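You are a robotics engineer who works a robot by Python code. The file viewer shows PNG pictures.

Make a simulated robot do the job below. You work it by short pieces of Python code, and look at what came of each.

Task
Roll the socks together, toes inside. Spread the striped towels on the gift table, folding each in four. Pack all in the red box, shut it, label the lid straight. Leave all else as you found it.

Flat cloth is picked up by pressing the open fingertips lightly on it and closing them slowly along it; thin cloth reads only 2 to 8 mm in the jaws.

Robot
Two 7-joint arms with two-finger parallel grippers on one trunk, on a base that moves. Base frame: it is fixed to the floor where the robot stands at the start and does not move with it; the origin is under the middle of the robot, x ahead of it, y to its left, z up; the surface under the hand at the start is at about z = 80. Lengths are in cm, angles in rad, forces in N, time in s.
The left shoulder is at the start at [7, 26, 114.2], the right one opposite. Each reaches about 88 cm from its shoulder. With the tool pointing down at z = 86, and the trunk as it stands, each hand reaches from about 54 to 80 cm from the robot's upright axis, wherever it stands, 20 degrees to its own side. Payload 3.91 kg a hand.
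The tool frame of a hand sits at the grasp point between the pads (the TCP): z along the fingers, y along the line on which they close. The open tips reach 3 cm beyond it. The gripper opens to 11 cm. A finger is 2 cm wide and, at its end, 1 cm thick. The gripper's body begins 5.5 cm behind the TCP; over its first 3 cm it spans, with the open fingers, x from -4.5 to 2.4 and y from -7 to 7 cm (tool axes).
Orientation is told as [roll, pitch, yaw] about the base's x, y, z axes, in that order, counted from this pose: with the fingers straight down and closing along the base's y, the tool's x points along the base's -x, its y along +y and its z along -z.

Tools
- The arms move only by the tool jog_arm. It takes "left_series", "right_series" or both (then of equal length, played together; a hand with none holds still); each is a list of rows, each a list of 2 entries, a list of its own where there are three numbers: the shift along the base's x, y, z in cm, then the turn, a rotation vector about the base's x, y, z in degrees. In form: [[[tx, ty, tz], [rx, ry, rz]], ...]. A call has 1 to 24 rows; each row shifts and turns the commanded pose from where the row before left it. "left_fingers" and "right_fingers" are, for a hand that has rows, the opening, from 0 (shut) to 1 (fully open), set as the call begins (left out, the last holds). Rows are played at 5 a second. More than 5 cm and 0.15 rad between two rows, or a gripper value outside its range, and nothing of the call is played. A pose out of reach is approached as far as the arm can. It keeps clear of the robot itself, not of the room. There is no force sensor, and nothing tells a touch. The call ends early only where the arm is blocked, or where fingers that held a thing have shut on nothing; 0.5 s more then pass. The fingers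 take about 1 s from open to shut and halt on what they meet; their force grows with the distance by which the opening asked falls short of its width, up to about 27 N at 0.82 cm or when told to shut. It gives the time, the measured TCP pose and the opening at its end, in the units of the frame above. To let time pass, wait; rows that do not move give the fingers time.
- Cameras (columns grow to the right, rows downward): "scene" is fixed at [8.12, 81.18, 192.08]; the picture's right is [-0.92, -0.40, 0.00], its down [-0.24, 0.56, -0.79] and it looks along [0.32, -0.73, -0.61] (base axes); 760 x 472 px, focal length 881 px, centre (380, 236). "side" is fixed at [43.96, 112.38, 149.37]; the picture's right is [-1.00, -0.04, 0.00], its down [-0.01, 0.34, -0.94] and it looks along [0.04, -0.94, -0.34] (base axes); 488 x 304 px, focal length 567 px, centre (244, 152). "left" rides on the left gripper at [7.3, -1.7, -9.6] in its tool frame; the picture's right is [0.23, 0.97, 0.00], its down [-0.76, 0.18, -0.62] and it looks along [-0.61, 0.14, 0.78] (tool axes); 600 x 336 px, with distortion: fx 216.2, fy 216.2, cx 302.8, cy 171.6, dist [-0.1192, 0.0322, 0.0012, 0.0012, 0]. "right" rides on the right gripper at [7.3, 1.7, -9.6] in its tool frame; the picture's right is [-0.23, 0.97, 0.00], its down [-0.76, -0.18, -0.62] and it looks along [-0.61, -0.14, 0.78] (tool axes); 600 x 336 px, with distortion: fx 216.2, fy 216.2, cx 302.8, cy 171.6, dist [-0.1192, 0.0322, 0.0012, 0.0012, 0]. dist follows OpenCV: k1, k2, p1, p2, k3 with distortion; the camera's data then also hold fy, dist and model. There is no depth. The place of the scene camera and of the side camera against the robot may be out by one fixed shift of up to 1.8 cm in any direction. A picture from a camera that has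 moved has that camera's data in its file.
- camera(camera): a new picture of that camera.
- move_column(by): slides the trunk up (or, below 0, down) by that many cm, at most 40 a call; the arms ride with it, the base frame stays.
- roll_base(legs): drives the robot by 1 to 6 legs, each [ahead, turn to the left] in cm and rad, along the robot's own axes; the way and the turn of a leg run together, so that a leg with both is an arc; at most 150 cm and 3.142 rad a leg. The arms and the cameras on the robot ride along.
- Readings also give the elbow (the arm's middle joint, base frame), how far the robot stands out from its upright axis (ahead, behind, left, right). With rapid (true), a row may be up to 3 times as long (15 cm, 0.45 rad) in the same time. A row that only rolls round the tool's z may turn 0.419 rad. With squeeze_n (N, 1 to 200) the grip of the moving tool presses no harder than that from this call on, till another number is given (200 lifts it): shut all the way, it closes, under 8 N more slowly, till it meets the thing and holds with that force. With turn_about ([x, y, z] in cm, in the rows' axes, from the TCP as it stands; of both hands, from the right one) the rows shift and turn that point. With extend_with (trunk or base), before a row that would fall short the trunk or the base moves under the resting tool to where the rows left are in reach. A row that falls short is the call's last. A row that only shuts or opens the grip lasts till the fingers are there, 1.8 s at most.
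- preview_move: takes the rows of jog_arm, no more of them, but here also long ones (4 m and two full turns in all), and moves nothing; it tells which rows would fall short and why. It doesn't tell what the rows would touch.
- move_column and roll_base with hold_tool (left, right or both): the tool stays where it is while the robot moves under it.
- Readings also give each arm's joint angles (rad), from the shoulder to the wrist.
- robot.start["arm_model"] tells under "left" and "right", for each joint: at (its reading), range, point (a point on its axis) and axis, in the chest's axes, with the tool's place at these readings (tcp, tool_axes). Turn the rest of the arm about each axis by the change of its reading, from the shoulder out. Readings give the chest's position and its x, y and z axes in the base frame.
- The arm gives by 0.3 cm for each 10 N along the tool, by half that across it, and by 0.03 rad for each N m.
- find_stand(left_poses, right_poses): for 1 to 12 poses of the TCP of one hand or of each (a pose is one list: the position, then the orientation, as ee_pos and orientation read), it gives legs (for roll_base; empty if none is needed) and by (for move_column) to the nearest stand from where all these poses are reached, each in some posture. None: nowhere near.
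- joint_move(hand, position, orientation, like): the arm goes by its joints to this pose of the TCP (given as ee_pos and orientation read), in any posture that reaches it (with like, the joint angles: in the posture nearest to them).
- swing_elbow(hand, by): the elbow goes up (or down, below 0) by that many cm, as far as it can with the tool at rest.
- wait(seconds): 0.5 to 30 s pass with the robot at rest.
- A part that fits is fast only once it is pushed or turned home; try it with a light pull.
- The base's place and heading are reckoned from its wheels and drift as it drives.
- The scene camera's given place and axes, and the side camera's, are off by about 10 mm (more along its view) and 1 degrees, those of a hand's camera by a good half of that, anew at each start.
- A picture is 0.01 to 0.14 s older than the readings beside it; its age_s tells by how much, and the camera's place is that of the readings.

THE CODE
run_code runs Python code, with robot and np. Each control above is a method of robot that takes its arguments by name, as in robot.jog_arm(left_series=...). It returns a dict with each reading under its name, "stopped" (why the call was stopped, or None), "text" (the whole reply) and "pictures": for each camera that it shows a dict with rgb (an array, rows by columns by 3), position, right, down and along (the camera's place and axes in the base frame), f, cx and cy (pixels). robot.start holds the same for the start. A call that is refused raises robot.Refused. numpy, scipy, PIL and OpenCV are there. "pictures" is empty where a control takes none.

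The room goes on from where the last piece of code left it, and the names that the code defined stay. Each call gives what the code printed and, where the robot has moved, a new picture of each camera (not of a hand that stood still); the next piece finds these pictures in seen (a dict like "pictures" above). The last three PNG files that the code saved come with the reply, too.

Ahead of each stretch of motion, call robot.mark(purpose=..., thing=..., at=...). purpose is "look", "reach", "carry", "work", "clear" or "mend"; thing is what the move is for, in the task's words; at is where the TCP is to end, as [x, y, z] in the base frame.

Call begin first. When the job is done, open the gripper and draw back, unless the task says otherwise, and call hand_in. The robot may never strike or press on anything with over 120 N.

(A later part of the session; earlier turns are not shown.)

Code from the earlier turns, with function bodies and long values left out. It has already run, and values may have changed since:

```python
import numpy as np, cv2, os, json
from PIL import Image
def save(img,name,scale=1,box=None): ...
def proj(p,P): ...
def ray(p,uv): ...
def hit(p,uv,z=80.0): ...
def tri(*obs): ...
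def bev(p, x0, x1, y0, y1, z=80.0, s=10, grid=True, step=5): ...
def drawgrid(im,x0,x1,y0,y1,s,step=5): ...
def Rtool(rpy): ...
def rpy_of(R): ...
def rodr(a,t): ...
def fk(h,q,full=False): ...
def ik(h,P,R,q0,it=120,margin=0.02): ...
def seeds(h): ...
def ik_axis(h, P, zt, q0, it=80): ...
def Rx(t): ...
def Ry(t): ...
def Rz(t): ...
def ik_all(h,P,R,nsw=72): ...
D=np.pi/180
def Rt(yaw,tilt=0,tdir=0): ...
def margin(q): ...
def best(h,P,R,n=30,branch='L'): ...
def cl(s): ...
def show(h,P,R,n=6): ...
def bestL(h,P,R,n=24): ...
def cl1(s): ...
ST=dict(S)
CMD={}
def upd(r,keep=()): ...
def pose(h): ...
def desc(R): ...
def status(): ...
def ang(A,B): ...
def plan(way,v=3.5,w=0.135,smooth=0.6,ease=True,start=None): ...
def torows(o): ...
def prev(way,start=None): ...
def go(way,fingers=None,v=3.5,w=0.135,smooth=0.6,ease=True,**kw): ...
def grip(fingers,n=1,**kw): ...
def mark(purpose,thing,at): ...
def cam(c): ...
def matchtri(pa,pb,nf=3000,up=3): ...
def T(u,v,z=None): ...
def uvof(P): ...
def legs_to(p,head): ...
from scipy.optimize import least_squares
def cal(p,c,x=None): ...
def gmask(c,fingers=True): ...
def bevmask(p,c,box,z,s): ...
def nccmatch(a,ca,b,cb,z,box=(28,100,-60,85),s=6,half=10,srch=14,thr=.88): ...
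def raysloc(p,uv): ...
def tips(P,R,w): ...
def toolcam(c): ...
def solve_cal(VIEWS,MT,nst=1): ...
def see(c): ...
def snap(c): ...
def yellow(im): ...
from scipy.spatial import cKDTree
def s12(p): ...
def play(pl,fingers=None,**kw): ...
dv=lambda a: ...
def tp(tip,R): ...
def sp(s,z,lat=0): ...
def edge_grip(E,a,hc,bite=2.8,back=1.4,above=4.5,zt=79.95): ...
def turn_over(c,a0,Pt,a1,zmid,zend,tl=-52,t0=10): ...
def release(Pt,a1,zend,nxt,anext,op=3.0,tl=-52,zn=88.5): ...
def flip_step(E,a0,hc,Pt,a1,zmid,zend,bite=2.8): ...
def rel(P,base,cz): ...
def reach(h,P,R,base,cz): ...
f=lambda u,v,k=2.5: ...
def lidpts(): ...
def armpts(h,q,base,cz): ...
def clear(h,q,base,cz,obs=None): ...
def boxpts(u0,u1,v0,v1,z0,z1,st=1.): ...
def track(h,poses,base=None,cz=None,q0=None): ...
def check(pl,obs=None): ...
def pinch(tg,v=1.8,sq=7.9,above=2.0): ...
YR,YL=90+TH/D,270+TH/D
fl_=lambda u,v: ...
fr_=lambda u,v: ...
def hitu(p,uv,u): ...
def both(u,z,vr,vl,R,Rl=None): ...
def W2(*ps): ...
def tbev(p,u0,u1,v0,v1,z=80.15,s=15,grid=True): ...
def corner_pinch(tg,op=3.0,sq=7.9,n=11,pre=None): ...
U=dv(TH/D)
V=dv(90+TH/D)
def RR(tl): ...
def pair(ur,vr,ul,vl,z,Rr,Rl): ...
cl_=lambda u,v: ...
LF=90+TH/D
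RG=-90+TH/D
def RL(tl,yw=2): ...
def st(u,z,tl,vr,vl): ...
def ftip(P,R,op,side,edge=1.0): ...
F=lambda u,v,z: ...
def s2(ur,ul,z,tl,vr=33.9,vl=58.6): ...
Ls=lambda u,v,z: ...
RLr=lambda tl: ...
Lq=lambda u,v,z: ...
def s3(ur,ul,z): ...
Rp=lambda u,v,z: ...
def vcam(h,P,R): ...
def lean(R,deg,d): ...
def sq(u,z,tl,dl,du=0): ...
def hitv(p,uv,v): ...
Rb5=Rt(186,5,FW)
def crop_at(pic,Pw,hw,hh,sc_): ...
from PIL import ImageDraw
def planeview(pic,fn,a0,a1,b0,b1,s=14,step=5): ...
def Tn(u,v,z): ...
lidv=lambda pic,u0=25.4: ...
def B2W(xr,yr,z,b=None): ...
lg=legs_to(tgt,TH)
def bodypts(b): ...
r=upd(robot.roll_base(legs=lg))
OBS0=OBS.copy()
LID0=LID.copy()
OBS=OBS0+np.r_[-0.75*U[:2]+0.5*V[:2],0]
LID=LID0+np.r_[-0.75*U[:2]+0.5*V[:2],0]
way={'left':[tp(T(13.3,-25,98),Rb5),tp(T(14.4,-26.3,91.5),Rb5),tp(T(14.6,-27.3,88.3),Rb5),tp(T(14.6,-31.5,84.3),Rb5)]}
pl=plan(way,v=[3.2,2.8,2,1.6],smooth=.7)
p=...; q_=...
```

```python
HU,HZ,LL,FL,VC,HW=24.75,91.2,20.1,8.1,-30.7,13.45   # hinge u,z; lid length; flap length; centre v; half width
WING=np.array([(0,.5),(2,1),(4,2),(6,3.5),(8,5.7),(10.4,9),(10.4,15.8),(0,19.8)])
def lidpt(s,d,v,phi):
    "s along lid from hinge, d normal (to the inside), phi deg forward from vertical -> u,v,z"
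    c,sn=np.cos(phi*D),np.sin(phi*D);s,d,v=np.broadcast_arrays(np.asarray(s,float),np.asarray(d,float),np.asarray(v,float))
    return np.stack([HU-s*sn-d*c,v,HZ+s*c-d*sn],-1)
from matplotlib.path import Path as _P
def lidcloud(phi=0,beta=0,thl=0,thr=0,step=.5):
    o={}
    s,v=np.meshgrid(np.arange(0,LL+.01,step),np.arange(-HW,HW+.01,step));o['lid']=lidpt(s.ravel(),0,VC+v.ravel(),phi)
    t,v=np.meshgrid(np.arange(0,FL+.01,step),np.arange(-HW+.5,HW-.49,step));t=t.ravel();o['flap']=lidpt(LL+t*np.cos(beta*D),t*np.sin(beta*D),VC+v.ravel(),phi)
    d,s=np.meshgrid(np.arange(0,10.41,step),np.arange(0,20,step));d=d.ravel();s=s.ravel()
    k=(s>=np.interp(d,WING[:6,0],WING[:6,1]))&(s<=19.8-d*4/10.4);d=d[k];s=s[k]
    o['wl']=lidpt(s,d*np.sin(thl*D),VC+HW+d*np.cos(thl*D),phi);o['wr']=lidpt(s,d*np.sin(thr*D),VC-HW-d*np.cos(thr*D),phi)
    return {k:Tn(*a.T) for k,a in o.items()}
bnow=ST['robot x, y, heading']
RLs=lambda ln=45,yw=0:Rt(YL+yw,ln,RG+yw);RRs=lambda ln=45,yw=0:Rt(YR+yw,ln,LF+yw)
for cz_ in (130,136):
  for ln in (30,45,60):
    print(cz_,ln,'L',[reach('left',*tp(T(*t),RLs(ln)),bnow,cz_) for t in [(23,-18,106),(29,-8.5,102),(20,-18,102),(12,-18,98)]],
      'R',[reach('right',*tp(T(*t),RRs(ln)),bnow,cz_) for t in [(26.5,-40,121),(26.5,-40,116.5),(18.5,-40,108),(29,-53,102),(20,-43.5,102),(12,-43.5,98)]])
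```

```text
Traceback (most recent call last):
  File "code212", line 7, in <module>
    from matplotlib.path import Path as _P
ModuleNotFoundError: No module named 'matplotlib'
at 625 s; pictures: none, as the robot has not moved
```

```python
def lidcloud(phi=0,beta=0,thl=0,thr=0,step=.5):
    o={}
    s,v=np.meshgrid(np.arange(0,LL+.01,step),np.arange(-HW,HW+.01,step));o['lid']=lidpt(s.ravel(),0,VC+v.ravel(),phi)
    t,v=np.meshgrid(np.arange(0,FL+.01,step),np.arange(-HW+.5,HW-.49,step));t=t.ravel();o['flap']=lidpt(LL+t*np.cos(beta*D),t*np.sin(beta*D),VC+v.ravel(),phi)
    d,s=np.meshgrid(np.arange(0,10.41,step),np.arange(0,20,step));d=d.ravel();s=s.ravel()
    k=(s>=np.interp(d,WING[:6,0],WING[:6,1]))&(s<=19.8-d*4/10.4);d=d[k];s=s[k]
    o['wl']=lidpt(s,d*np.sin(thl*D),VC+HW+d*np.cos(thl*D),phi);o['wr']=lidpt(s,d*np.sin(thr*D),VC-HW-d*np.cos(thr*D),phi)
    return {k:Tn(*a.T) for k,a in o.items()}
bnow=ST['robot x, y, heading']
RLs=lambda ln=45,yw=0:Rt(YL+yw,ln,RG+yw);RRs=lambda ln=45,yw=0:Rt(YR+yw,ln,LF+yw)
for cz_ in (130,136):
  for ln in (30,45,60):
    print(cz_,ln,'L',[reach('left',*tp(T(*t),RLs(ln)),bnow,cz_) for t in [(23,-18,106),(29,-8.5,102),(20,-18,102),(12,-18,98)]],
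      'R',[reach('right',*tp(T(*t),RRs(ln)),bnow,cz_) for t in [(26.5,-40,121),(26.5,-40,116.5),(18.5,-40,108),(29,-53,102),(20,-43.5,102),(12,-43.5,98)]])
c_=snap('scene');s_=snap('side')
def overlay(pic,cl,box=None,sc_=3,name=None):
    im=Image.fromarray(pic['rgb']);box=box or (0,0,im.width,im.height);im=im.crop(box);im=im.resize((int(im.width*sc_),int(im.height*sc_)),Image.LANCZOS);dr=ImageDraw.Draw(im)
    for P_ in cl:
        uv=(np.asarray(proj(pic,P_))+.5-box[:2])*sc_;ok=(P_-pic['position'])@pic['along']>1
        dr.line([tuple(x) for x in uv[ok]],fill=(0,255,0),width=1)
    if name: im.save(name)
    return np.array(im)
def dens(P_,n=8): return np.vstack([np.linspace(a,b,n) for a,b in zip(P_[:-1],P_[1:])])
def lidlines(phi=0,beta=0,thl=0,thr=0):
    L_=[lidpt([0,LL,LL,0,0],0,VC+HW*np.array([1,1,-1,-1,1]),phi)]
    t=np.array([0,FL,FL,0]);L_.append(lidpt(LL+t*np.cos(beta*D),t*np.sin(beta*D),VC+(HW-.5)*np.array([1,1,-1,-1]),phi))
    for sg,th in((1,thl),(-1,thr)):L_.append(lidpt(WING[:,1],WING[:,0]*np.sin(th*D),VC+sg*(HW+WING[:,0]*np.cos(th*D)),phi))
    L_.append(np.array([(HU,-15.7,91.4),(4.55,-15.7,91.4),(4.55,-45.7,91.4),(HU,-45.7,91.4)]))
    return [dens(Tn(*a.T)) for a in L_]
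overlay(snap('right'),lidlines(),None,2,'a.png');overlay(c_,lidlines(),(260,80,480,400),3,'b.png');overlay(s_,lidlines(),(140,50,290,250),5,'c.png');
```

```text
130 30 L [0.61, 0.57, 0.61, 0.38] R [0.59, 0.61, 0.57, 0.56, 0.61, 0.39]
130 45 L [0.73, 0.71, 0.66, 0.43] R [0.71, 0.71, 0.57, 0.69, 0.68, 0.44]
130 60 L [0.8, 0.81, 0.73, 0.52] R [0.87, 0.87, 0.61, 0.81, 0.74, 0.53]
136 30 L [0.61, 0.61, 0.64, 0.47] R [0.61, 0.61, 0.6, 0.61, 0.64, 0.48]
136 45 L [0.78, 0.71, 0.74, 0.53] R [0.71, 0.71, 0.61, 0.71, 0.75, 0.55]
136 60 L [0.87, 0.81, 0.83, 0.64] R [0.88, 0.9, 0.68, 0.81, 0.84, 0.66]
at 625 s; pictures: a.png, b.png, c.png
```

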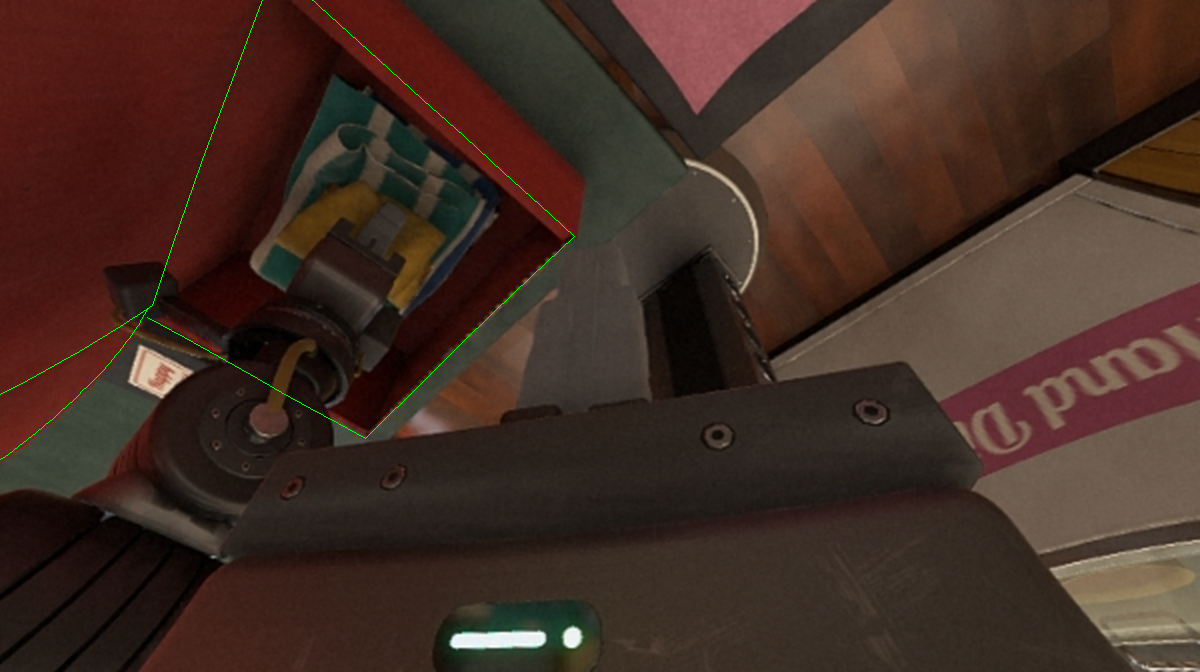

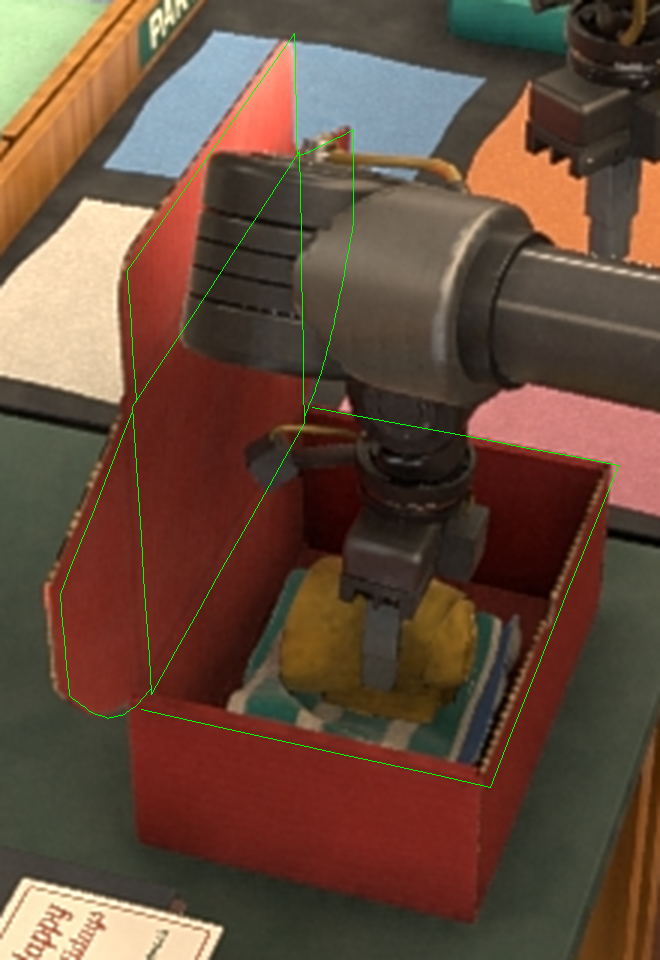

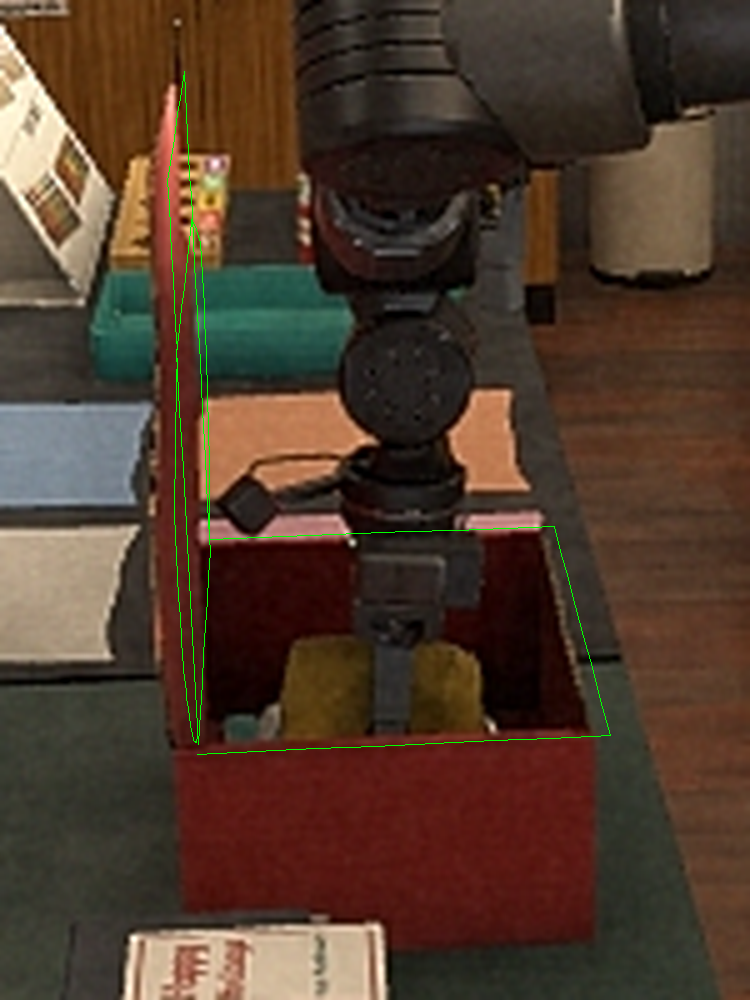

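```python
go({'left':[tp(T(14.6,-31.5,83.8),Rb5)]},fingers={'left':4.0},v=1.0)
mark('clear','socks',T(13,-29,101))
grip({'left':9.6},n=5,squeeze_n=7.9)
go({'left':[tp(T(14.4,-31.5,91),Rb5),tp(T(13,-29,98),Rt(190))]},v=[2.5,3.5],fingers={'left':9.6})
p=snap('left');q_=snap('right');c_=snap('scene');s_=snap('side');save(p['rgb'],'a.png',2);save(q_['rgb'],'b.png',4,(60,10,330,240));save(c_['rgb'],'c.png',6,(300,240,470,370))
```

```text
at 630 s; pictures: scene, left, side, a.png, b.png, c.png
```

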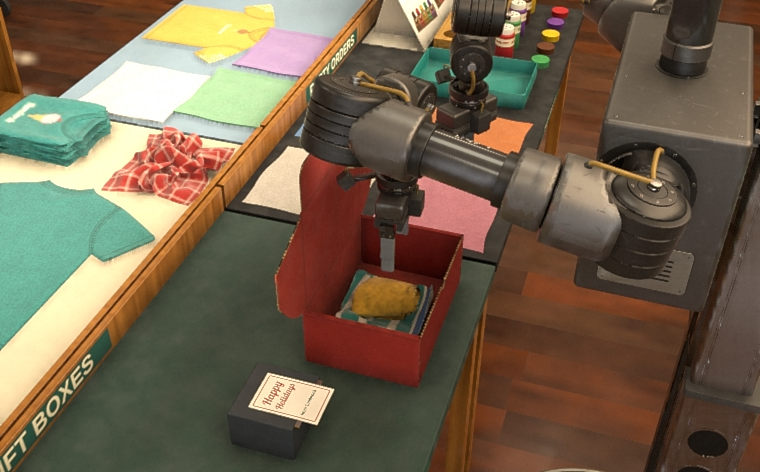

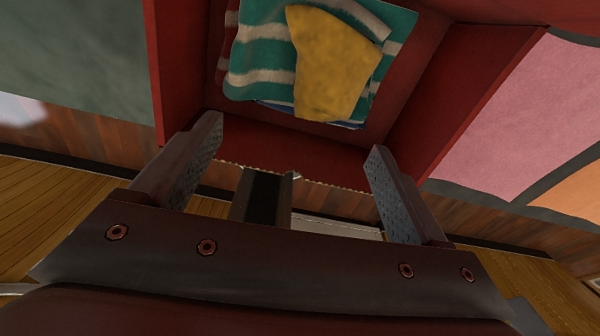

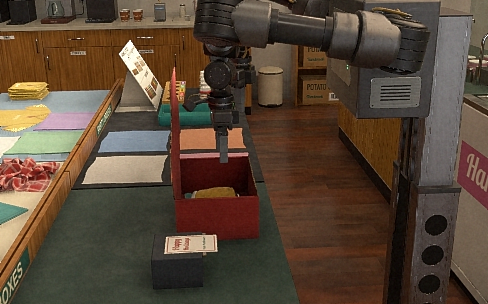

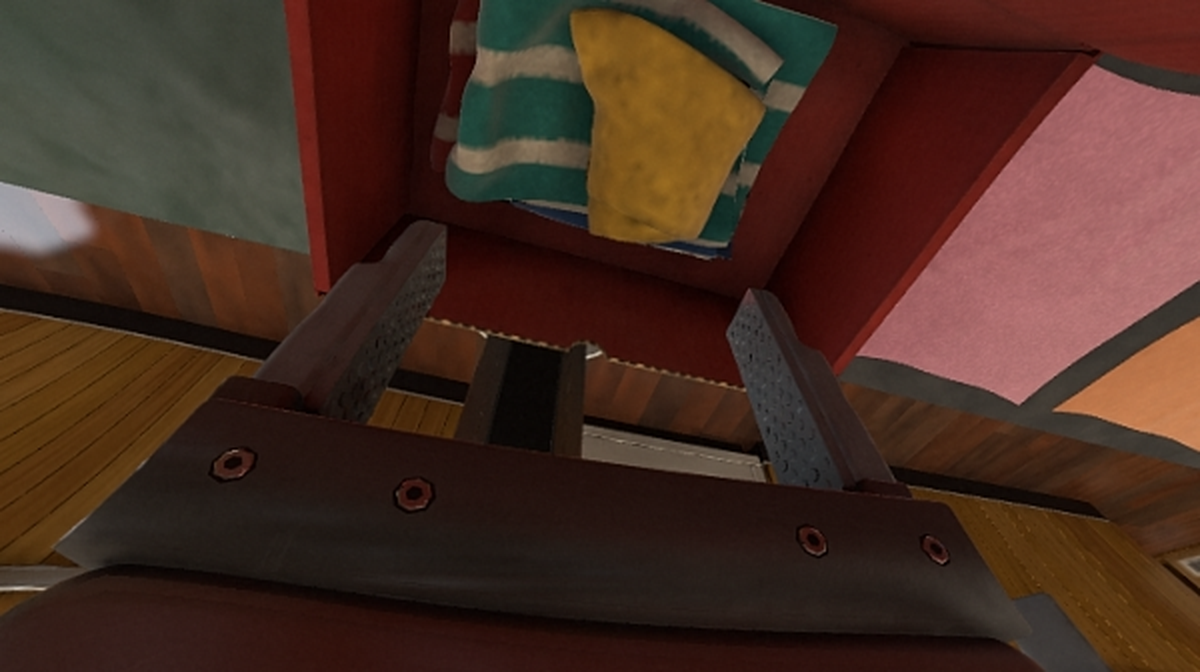

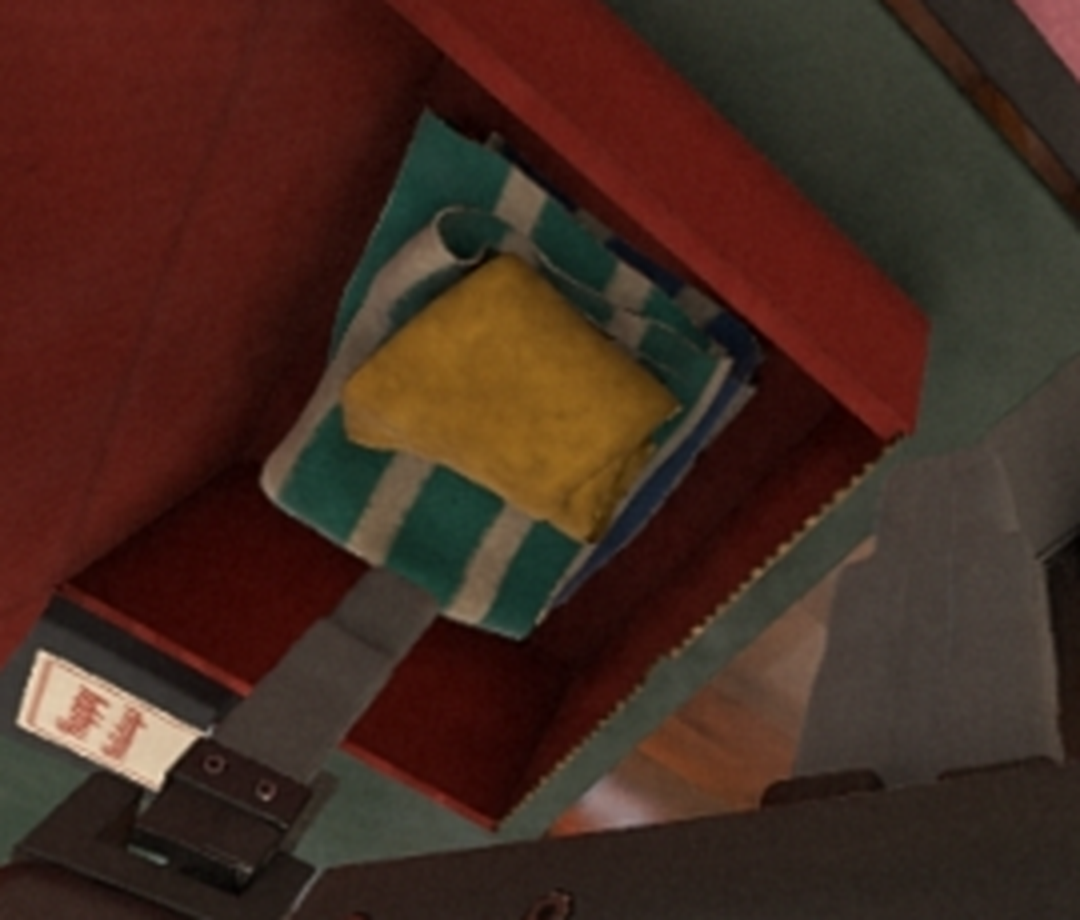

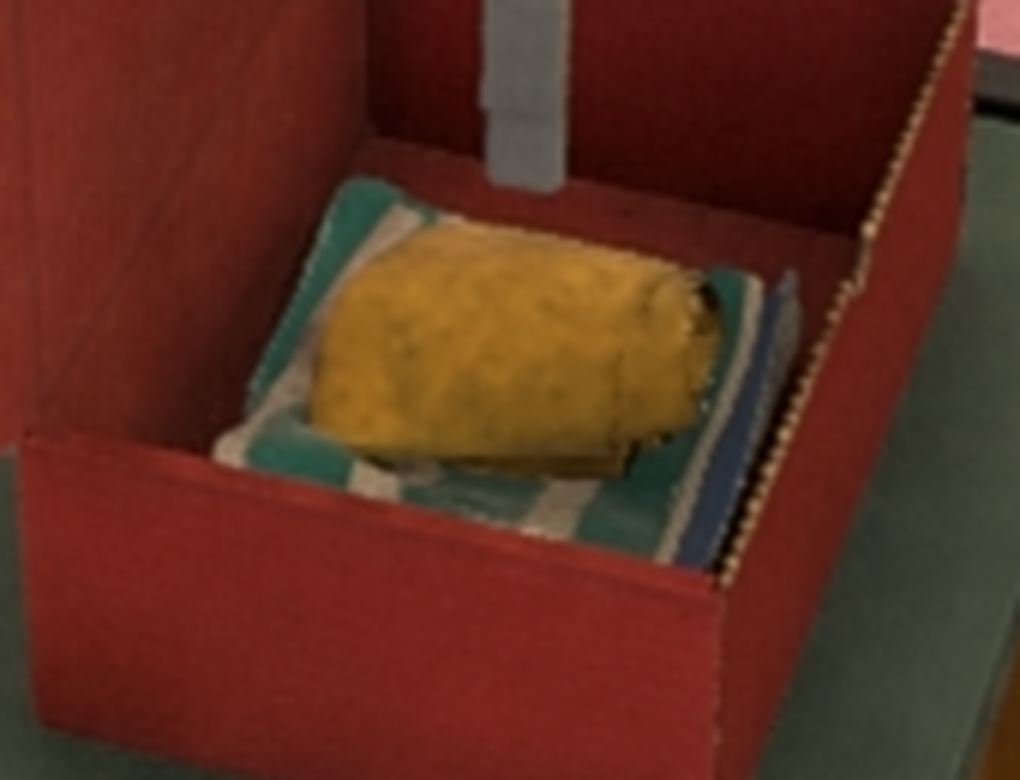

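```python
def boxc(x0,x1,y0,y1,z0,z1,st=.7):
    g=np.meshgrid(*[np.linspace(a,b,max(2,int(abs(b-a)/st)+1)) for a,b in((x0,x1),(y0,y1),(z0,z1))]);return np.stack([a.ravel() for a in g],1)
def handcloud(h,op):
    sg=-1 if h=='left' else 1;o={}
    for nm,s_ in (('f+',1),('f-',-1)): o[nm]=np.vstack([boxc(-1,1,s_*op/2,s_*(op/2+1),0,3,.5),boxc(-1,1,s_*op/2,s_*(op/2+1.5),-5.5,0,.5)])
    a=np.linspace(0,2*np.pi,16);cyl=np.array([(3.6*np.cos(t),3.6*np.sin(t),z) for t in a for z in np.arange(-24,-8,1.5)])
    o['body']=np.vstack([boxc(-2.4,2.4,-7,7,-10,-5.5,1),boxc(-4.5,-2.4,-3.5,3.5,-11,-5.5,1),cyl])
    o['cam']=np.vstack([boxc(6.6,9.8,sg*1.7-1.6,sg*1.7+1.6,-12.5,-9,.8),boxc(3,7,-.8+sg*.8,.8+sg*.8,-13,-11,.8)])
    return o
def rimcloud():
    w=[boxc(4.4,4.7,-45.7,-15.7,84,91.4,.6),boxc(4.4,24.9,-16.6,-15.7,84,91.4,.6),boxc(4.4,24.9,-45.7,-44.85,84,91.4,.6),boxc(15,29.3,-7.2,4.8,86,88.4,.8)]
    return Tn(*np.vstack(w).T)
RIM=rimcloud()
def hclear(h,poses,op,states,verbose=True):
    "least distance of each hand part to each lid part along poses; states: one (phi,beta,thl,thr) or one per pose"
    hc=handcloud(h,op);res={};last=None
    for i,(P,R) in enumerate(poses):
        st_=states[i] if isinstance(states,list) else states
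        if st_!=last: trs={k:cKDTree(v) for k,v in {**lidcloud(*st_),'box':RIM}.items()};last=st_
        for a,pts in hc.items():
            W=pts@R.T+P
            for b,t in trs.items():
                g=t.query(W)[0].min()
                if g<res.get((a,b),(99,))[0]:res[(a,b)]=(round(float(g),1),i)
    if verbose: print(h,{k[0]+'/'+k[1]:v for k,v in res.items() if v[0]<2.5})
    return res
LU=24.9
wayA={'left':[tp(T(11.5,-22,104),Rt(215,8,RG)),tp(T(13,-11,110),Rt(255,25,RG)),tp(T(19,-6.5,113),RLs(40)),tp(T(LU,-7.5,113),RLs(45)),tp(T(LU,-10.3,110.5),RLs(45))],
      'right':[tp(T(8.5,-52,108),Rt(135,8,LF)),tp(T(12,-53,113),Rt(108,25,LF)),tp(T(20,-52,116.5),RRs(40)),tp(T(27.3,-49,117.5),RRs(45)),tp(T(27.3,-44,117.5),RRs(45))]}
pl=plan(wayA,v=3.8,w=.14,smooth=.9)
hclear('left',pl['left'],5,(0,0,0,0));hclear('right',pl['right'],0,(0,0,0,0));check(pl);prev(wayA)
hclear('left',[tp(T(LU,-15.3,105.5),RLs(45))],.4,(0,125,0,0));
```

```text
left {'cam/lid': (2.0, 0), 'cam/flap': (2.0, 0)}
right {'f+/flap': (1.6, 17)}
left rows 17 hand clearance 1.7 arm axis clearance 12.2 ik ok True
right rows 17 hand clearance 2.1 arm axis clearance 10.3 ik ok True
preview: every row is in reach
left {'f+/lid': (1.7, 0), 'f+/wl': (0.4, 0), 'f-/lid': (1.6, 0), 'f-/wl': (0.1, 0), 'body/wl': (2.4, 0)}
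at 630 s; pictures: scene, side
```

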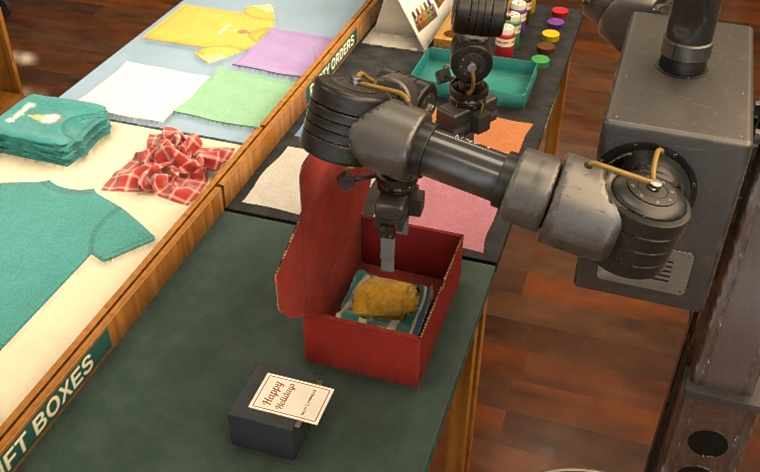

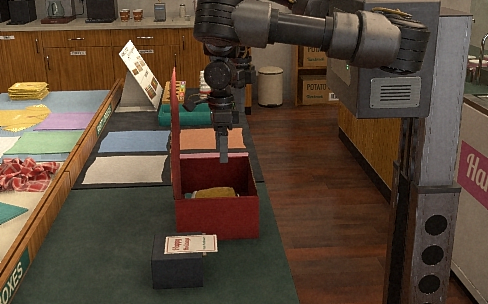

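```python
mark('reach','lid of the red box',tp(T(LU,-15.3,105.5),RLs(45))[0])
play(pl,{'left':4.5,'right':0},squeeze_n=200);status()
p=snap('left');q_=snap('right');overlay(p,lidlines(),None,2,'a.png');overlay(q_,lidlines(),None,2,'b.png');
```

```text
t 633.5 stopped None base [9.15, -33.34, 0.099] chest [9.25, -33.4, 129.73]
  left [62.82, -5.59, 112.6] yaw/tilt/dir [-84.2, 44.8, -84.0] grip 4.49 q [1.68, 0.86, -1.67, 1.65, -0.92, 0.58, 1.0]
  right [69.16, -43.04, 119.62] yaw/tilt/dir [95.9, 44.9, 96.0] grip 0.0 q [1.86, 0.69, -1.75, 1.58, -0.83, 0.65, 1.19]
at 634 s; pictures: scene, right, left, side, a.png, b.png
```

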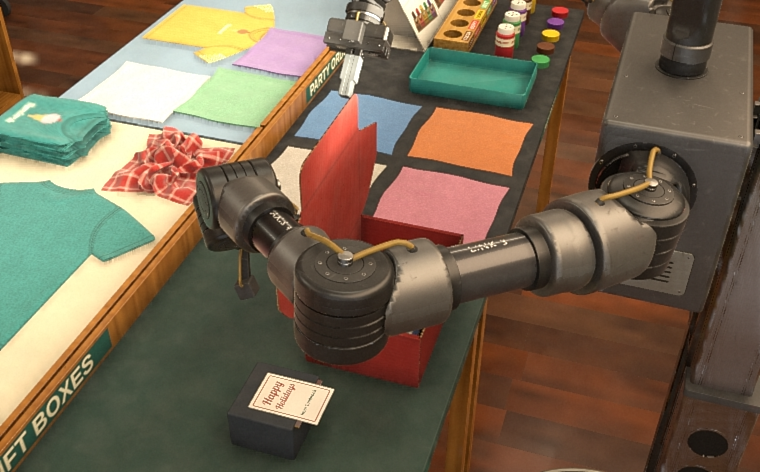

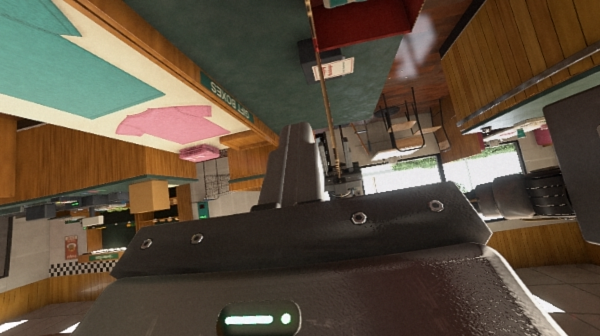

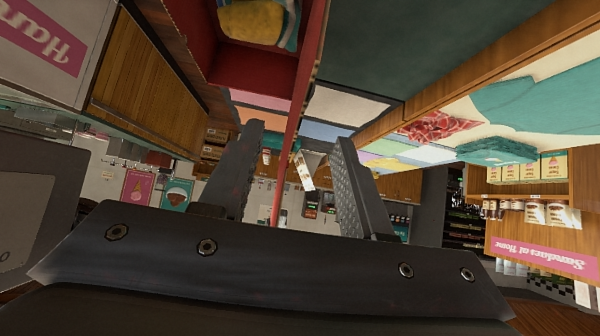

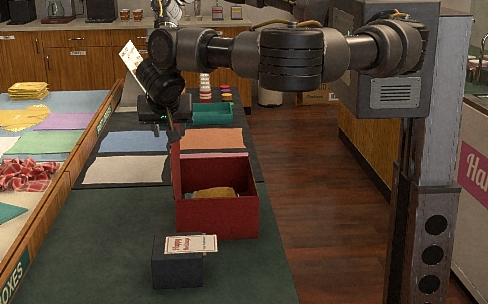

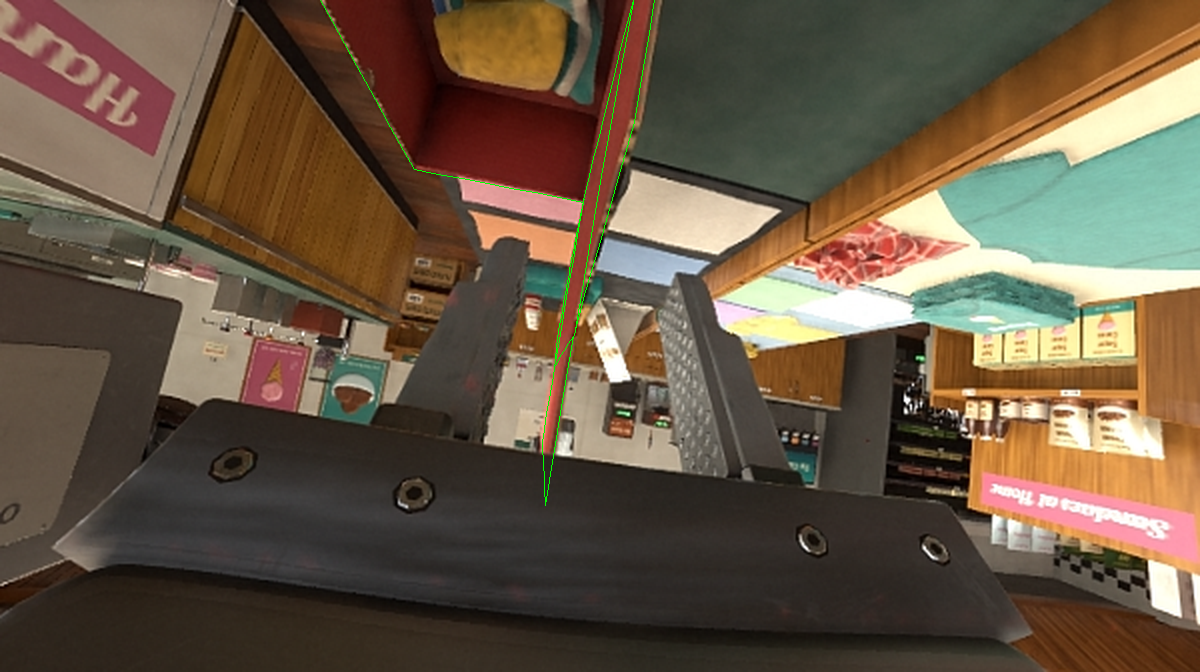

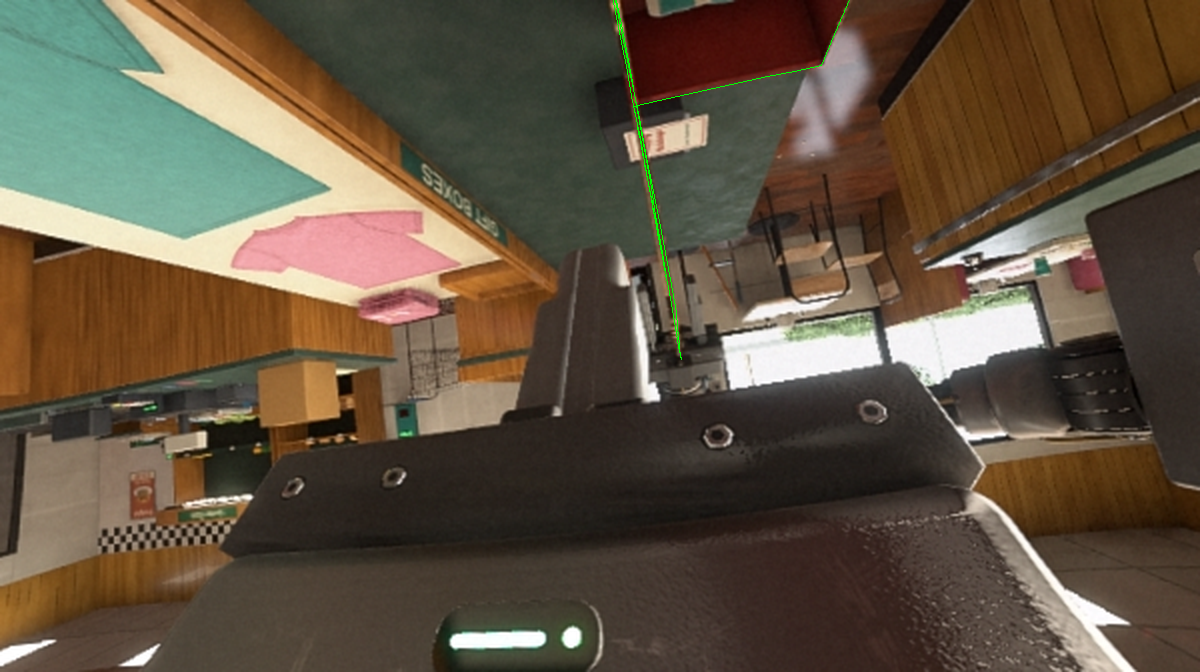

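```python
LU=24.82
go({'left':[tp(T(LU,-15.3,105.5),RLs(45))],'right':[tp(T(26.9,-40,117.3),RRs(45))]},v=2.5)
grip({'left':0},squeeze_n=10);print(ST['left_grip_width'])
def flaptip(b,t=5.5):
    f=np.array([-np.sin(b*D),np.cos(b*D)]);n=np.array([np.cos(b*D),np.sin(b*D)]);C=np.array([LU,111.3])+t*f+.2*n
    return tp(T(C[0]+np.clip((90-b)/15,-1,1),-40,C[1]+.65),RRs(45))
way={'right':[flaptip(b) for b in (10,25,40,55,70,85,100,112,125)]}
mark('work','tuck flap of the red box',way['right'][-1][0])
go(way,v=1.5,smooth=.5)
print((pose('right')[0]-CMD['right'][0]).round(2),(pose('left')[0]-CMD['left'][0]).round(2))
p=snap('left');q_=snap('right');c_=snap('scene');overlay(p,lidlines(0,125),None,2,'a.png');overlay(q_,lidlines(0,125),None,2,'b.png');save(c_['rgb'],'c.png',3,(200,30,480,400))
```

```text
0.29
[-0.03 -0.05 -0.09] [ 0.04 -0.03 -0.08]
at 640 s; pictures: scene, right, left, side, a.png, b.png, c.png
```

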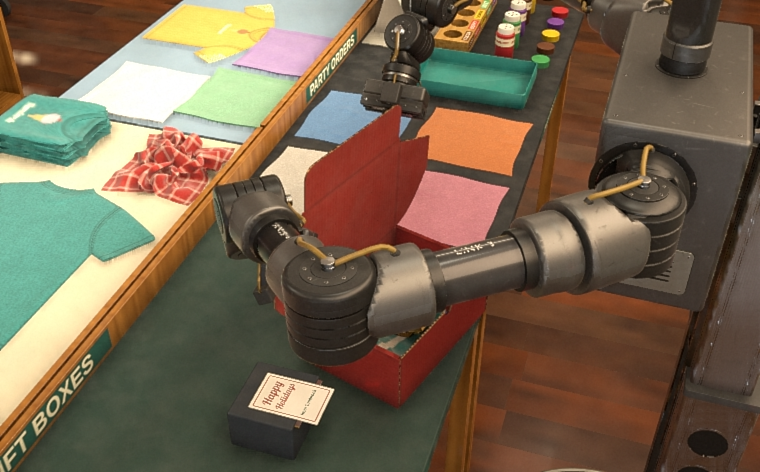

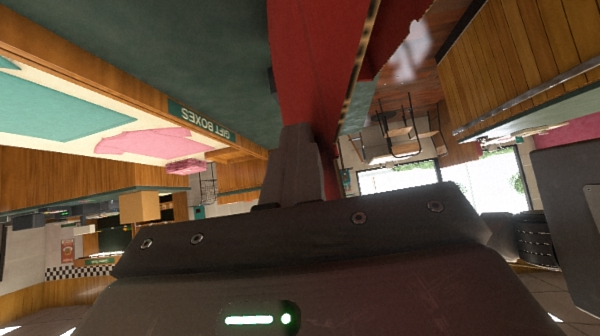

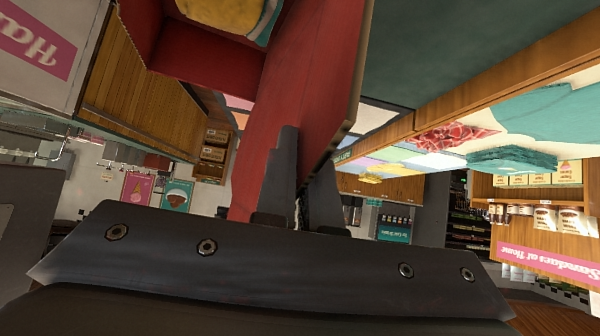

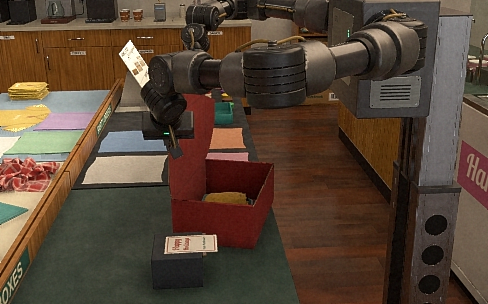

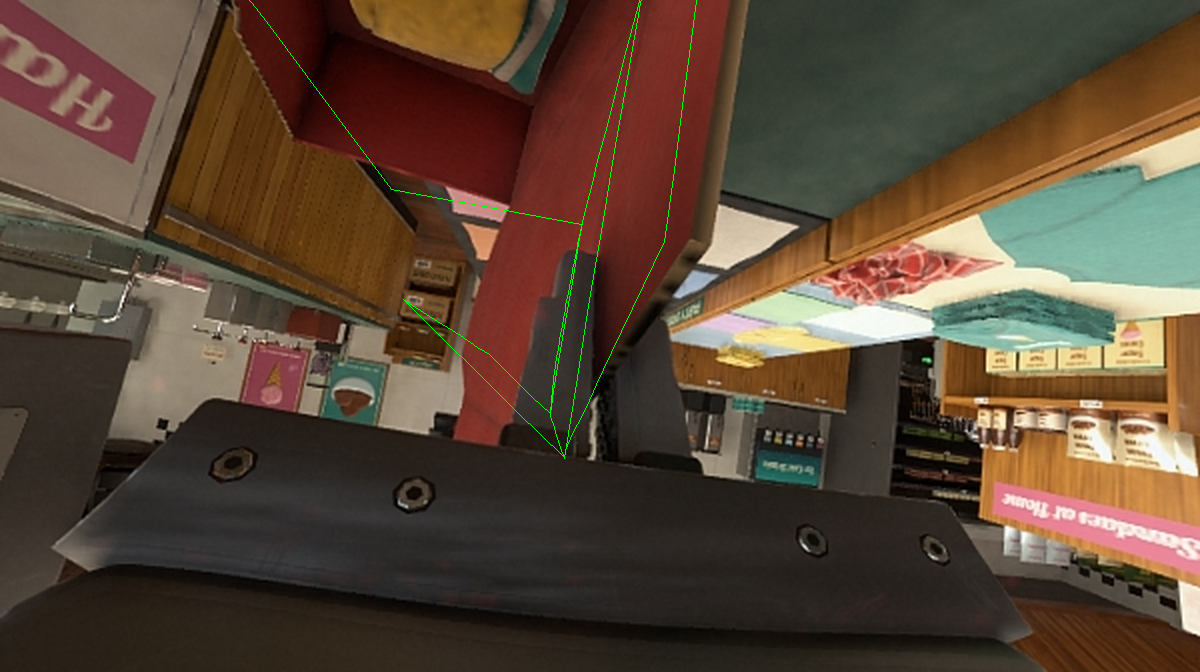

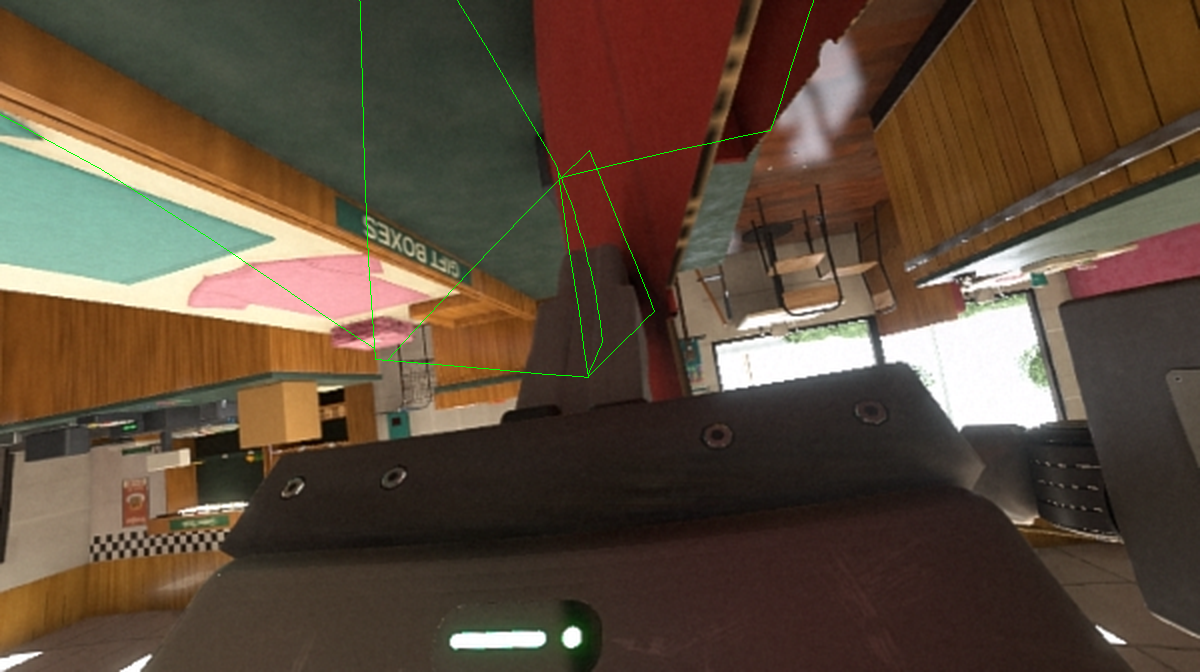

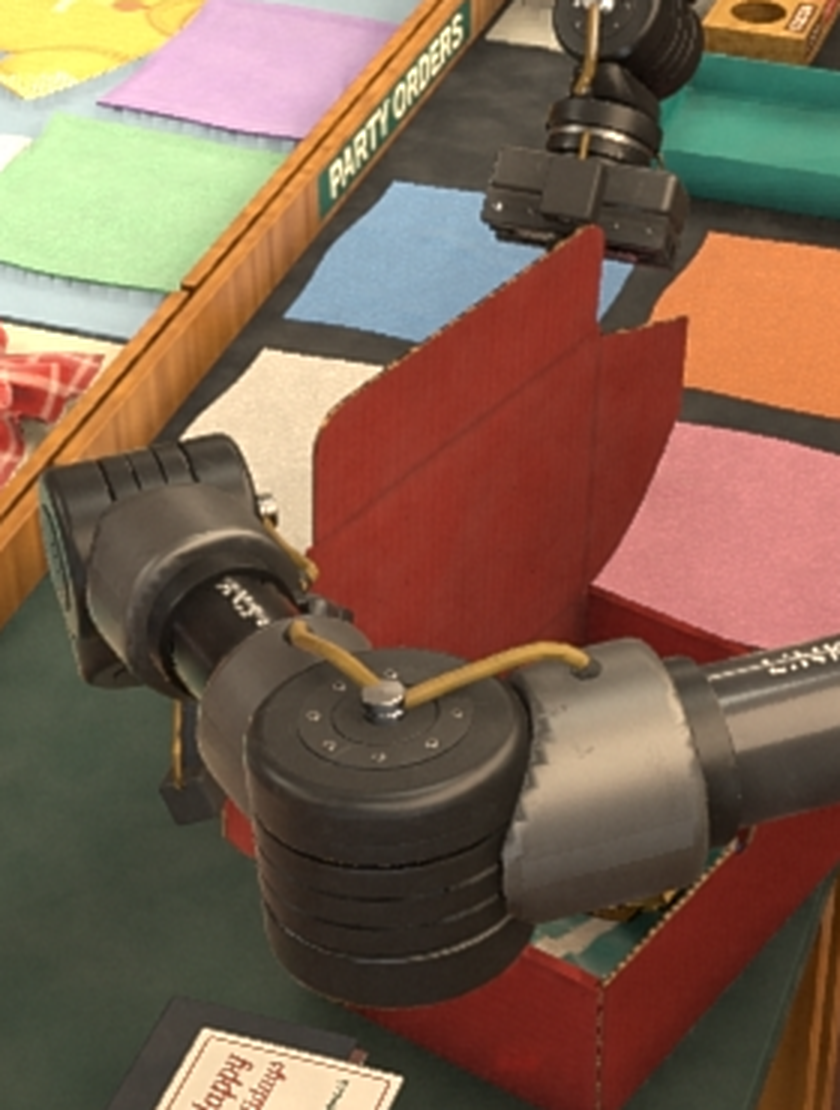

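```python
c_=snap('scene');s_=snap('side');p=snap('left');q_=snap('right')
def fitshift(pic,obs):
    def f(x):
        q=dict(pic);q['position']=pic['position']+x
        return np.concatenate([np.ravel(proj(q,T(*X_)))-(np.array(uv)-.5) for X_,uv in obs])
    r=least_squares(f,np.zeros(3));print(r.x.round(2),r.fun.round(1));return r.x
SHF={'scene':fitshift(c_,[((4.45,-15.7,91.4),(420.3,339.5)),((4.45,-45.7,91.4),(463,235.3)),((24.95,-15.7,91.4),(303.75,312.5)),((4.45,-15.7,80),(418.5,387.3)),((24.95,-15.7,80),(306.3,360))]),
     'side':fitshift(s_,[((4.45,-15.7,91.4),(258.8,196.6)),((4.45,-45.7,91.4),(249,155.4)),((24.95,-15.7,91.4),(174.4,199.6)),((4.45,-15.7,80),(258.8,237.6))])}
def snp(c):
    q=snap(c)
    if c in SHF: q=dict(q);q['position']=q['position']+SHF[c]
    return q
c_=snp('scene');s_=snp('side')
save(c_['rgb'],'a.png',4,(270,90,500,420));save(s_['rgb'],'b.png',6,(150,70,290,255));save(p['rgb'],'c.png',3.5,(90,0,400,240))
```

```text
[-1.27  1.51  1.1 ] [-0.3 -0.2 -0.4 -1.6  0.1  1.1 -0.3 -0.3  1.   0.9]
[-0.89 -0.11 -0.22] [ 0.1 -0.1 -0.9 -0.7  0.5  0.6  0.2  0.1]
at 640 s; pictures: a.png, b.png, c.png
```

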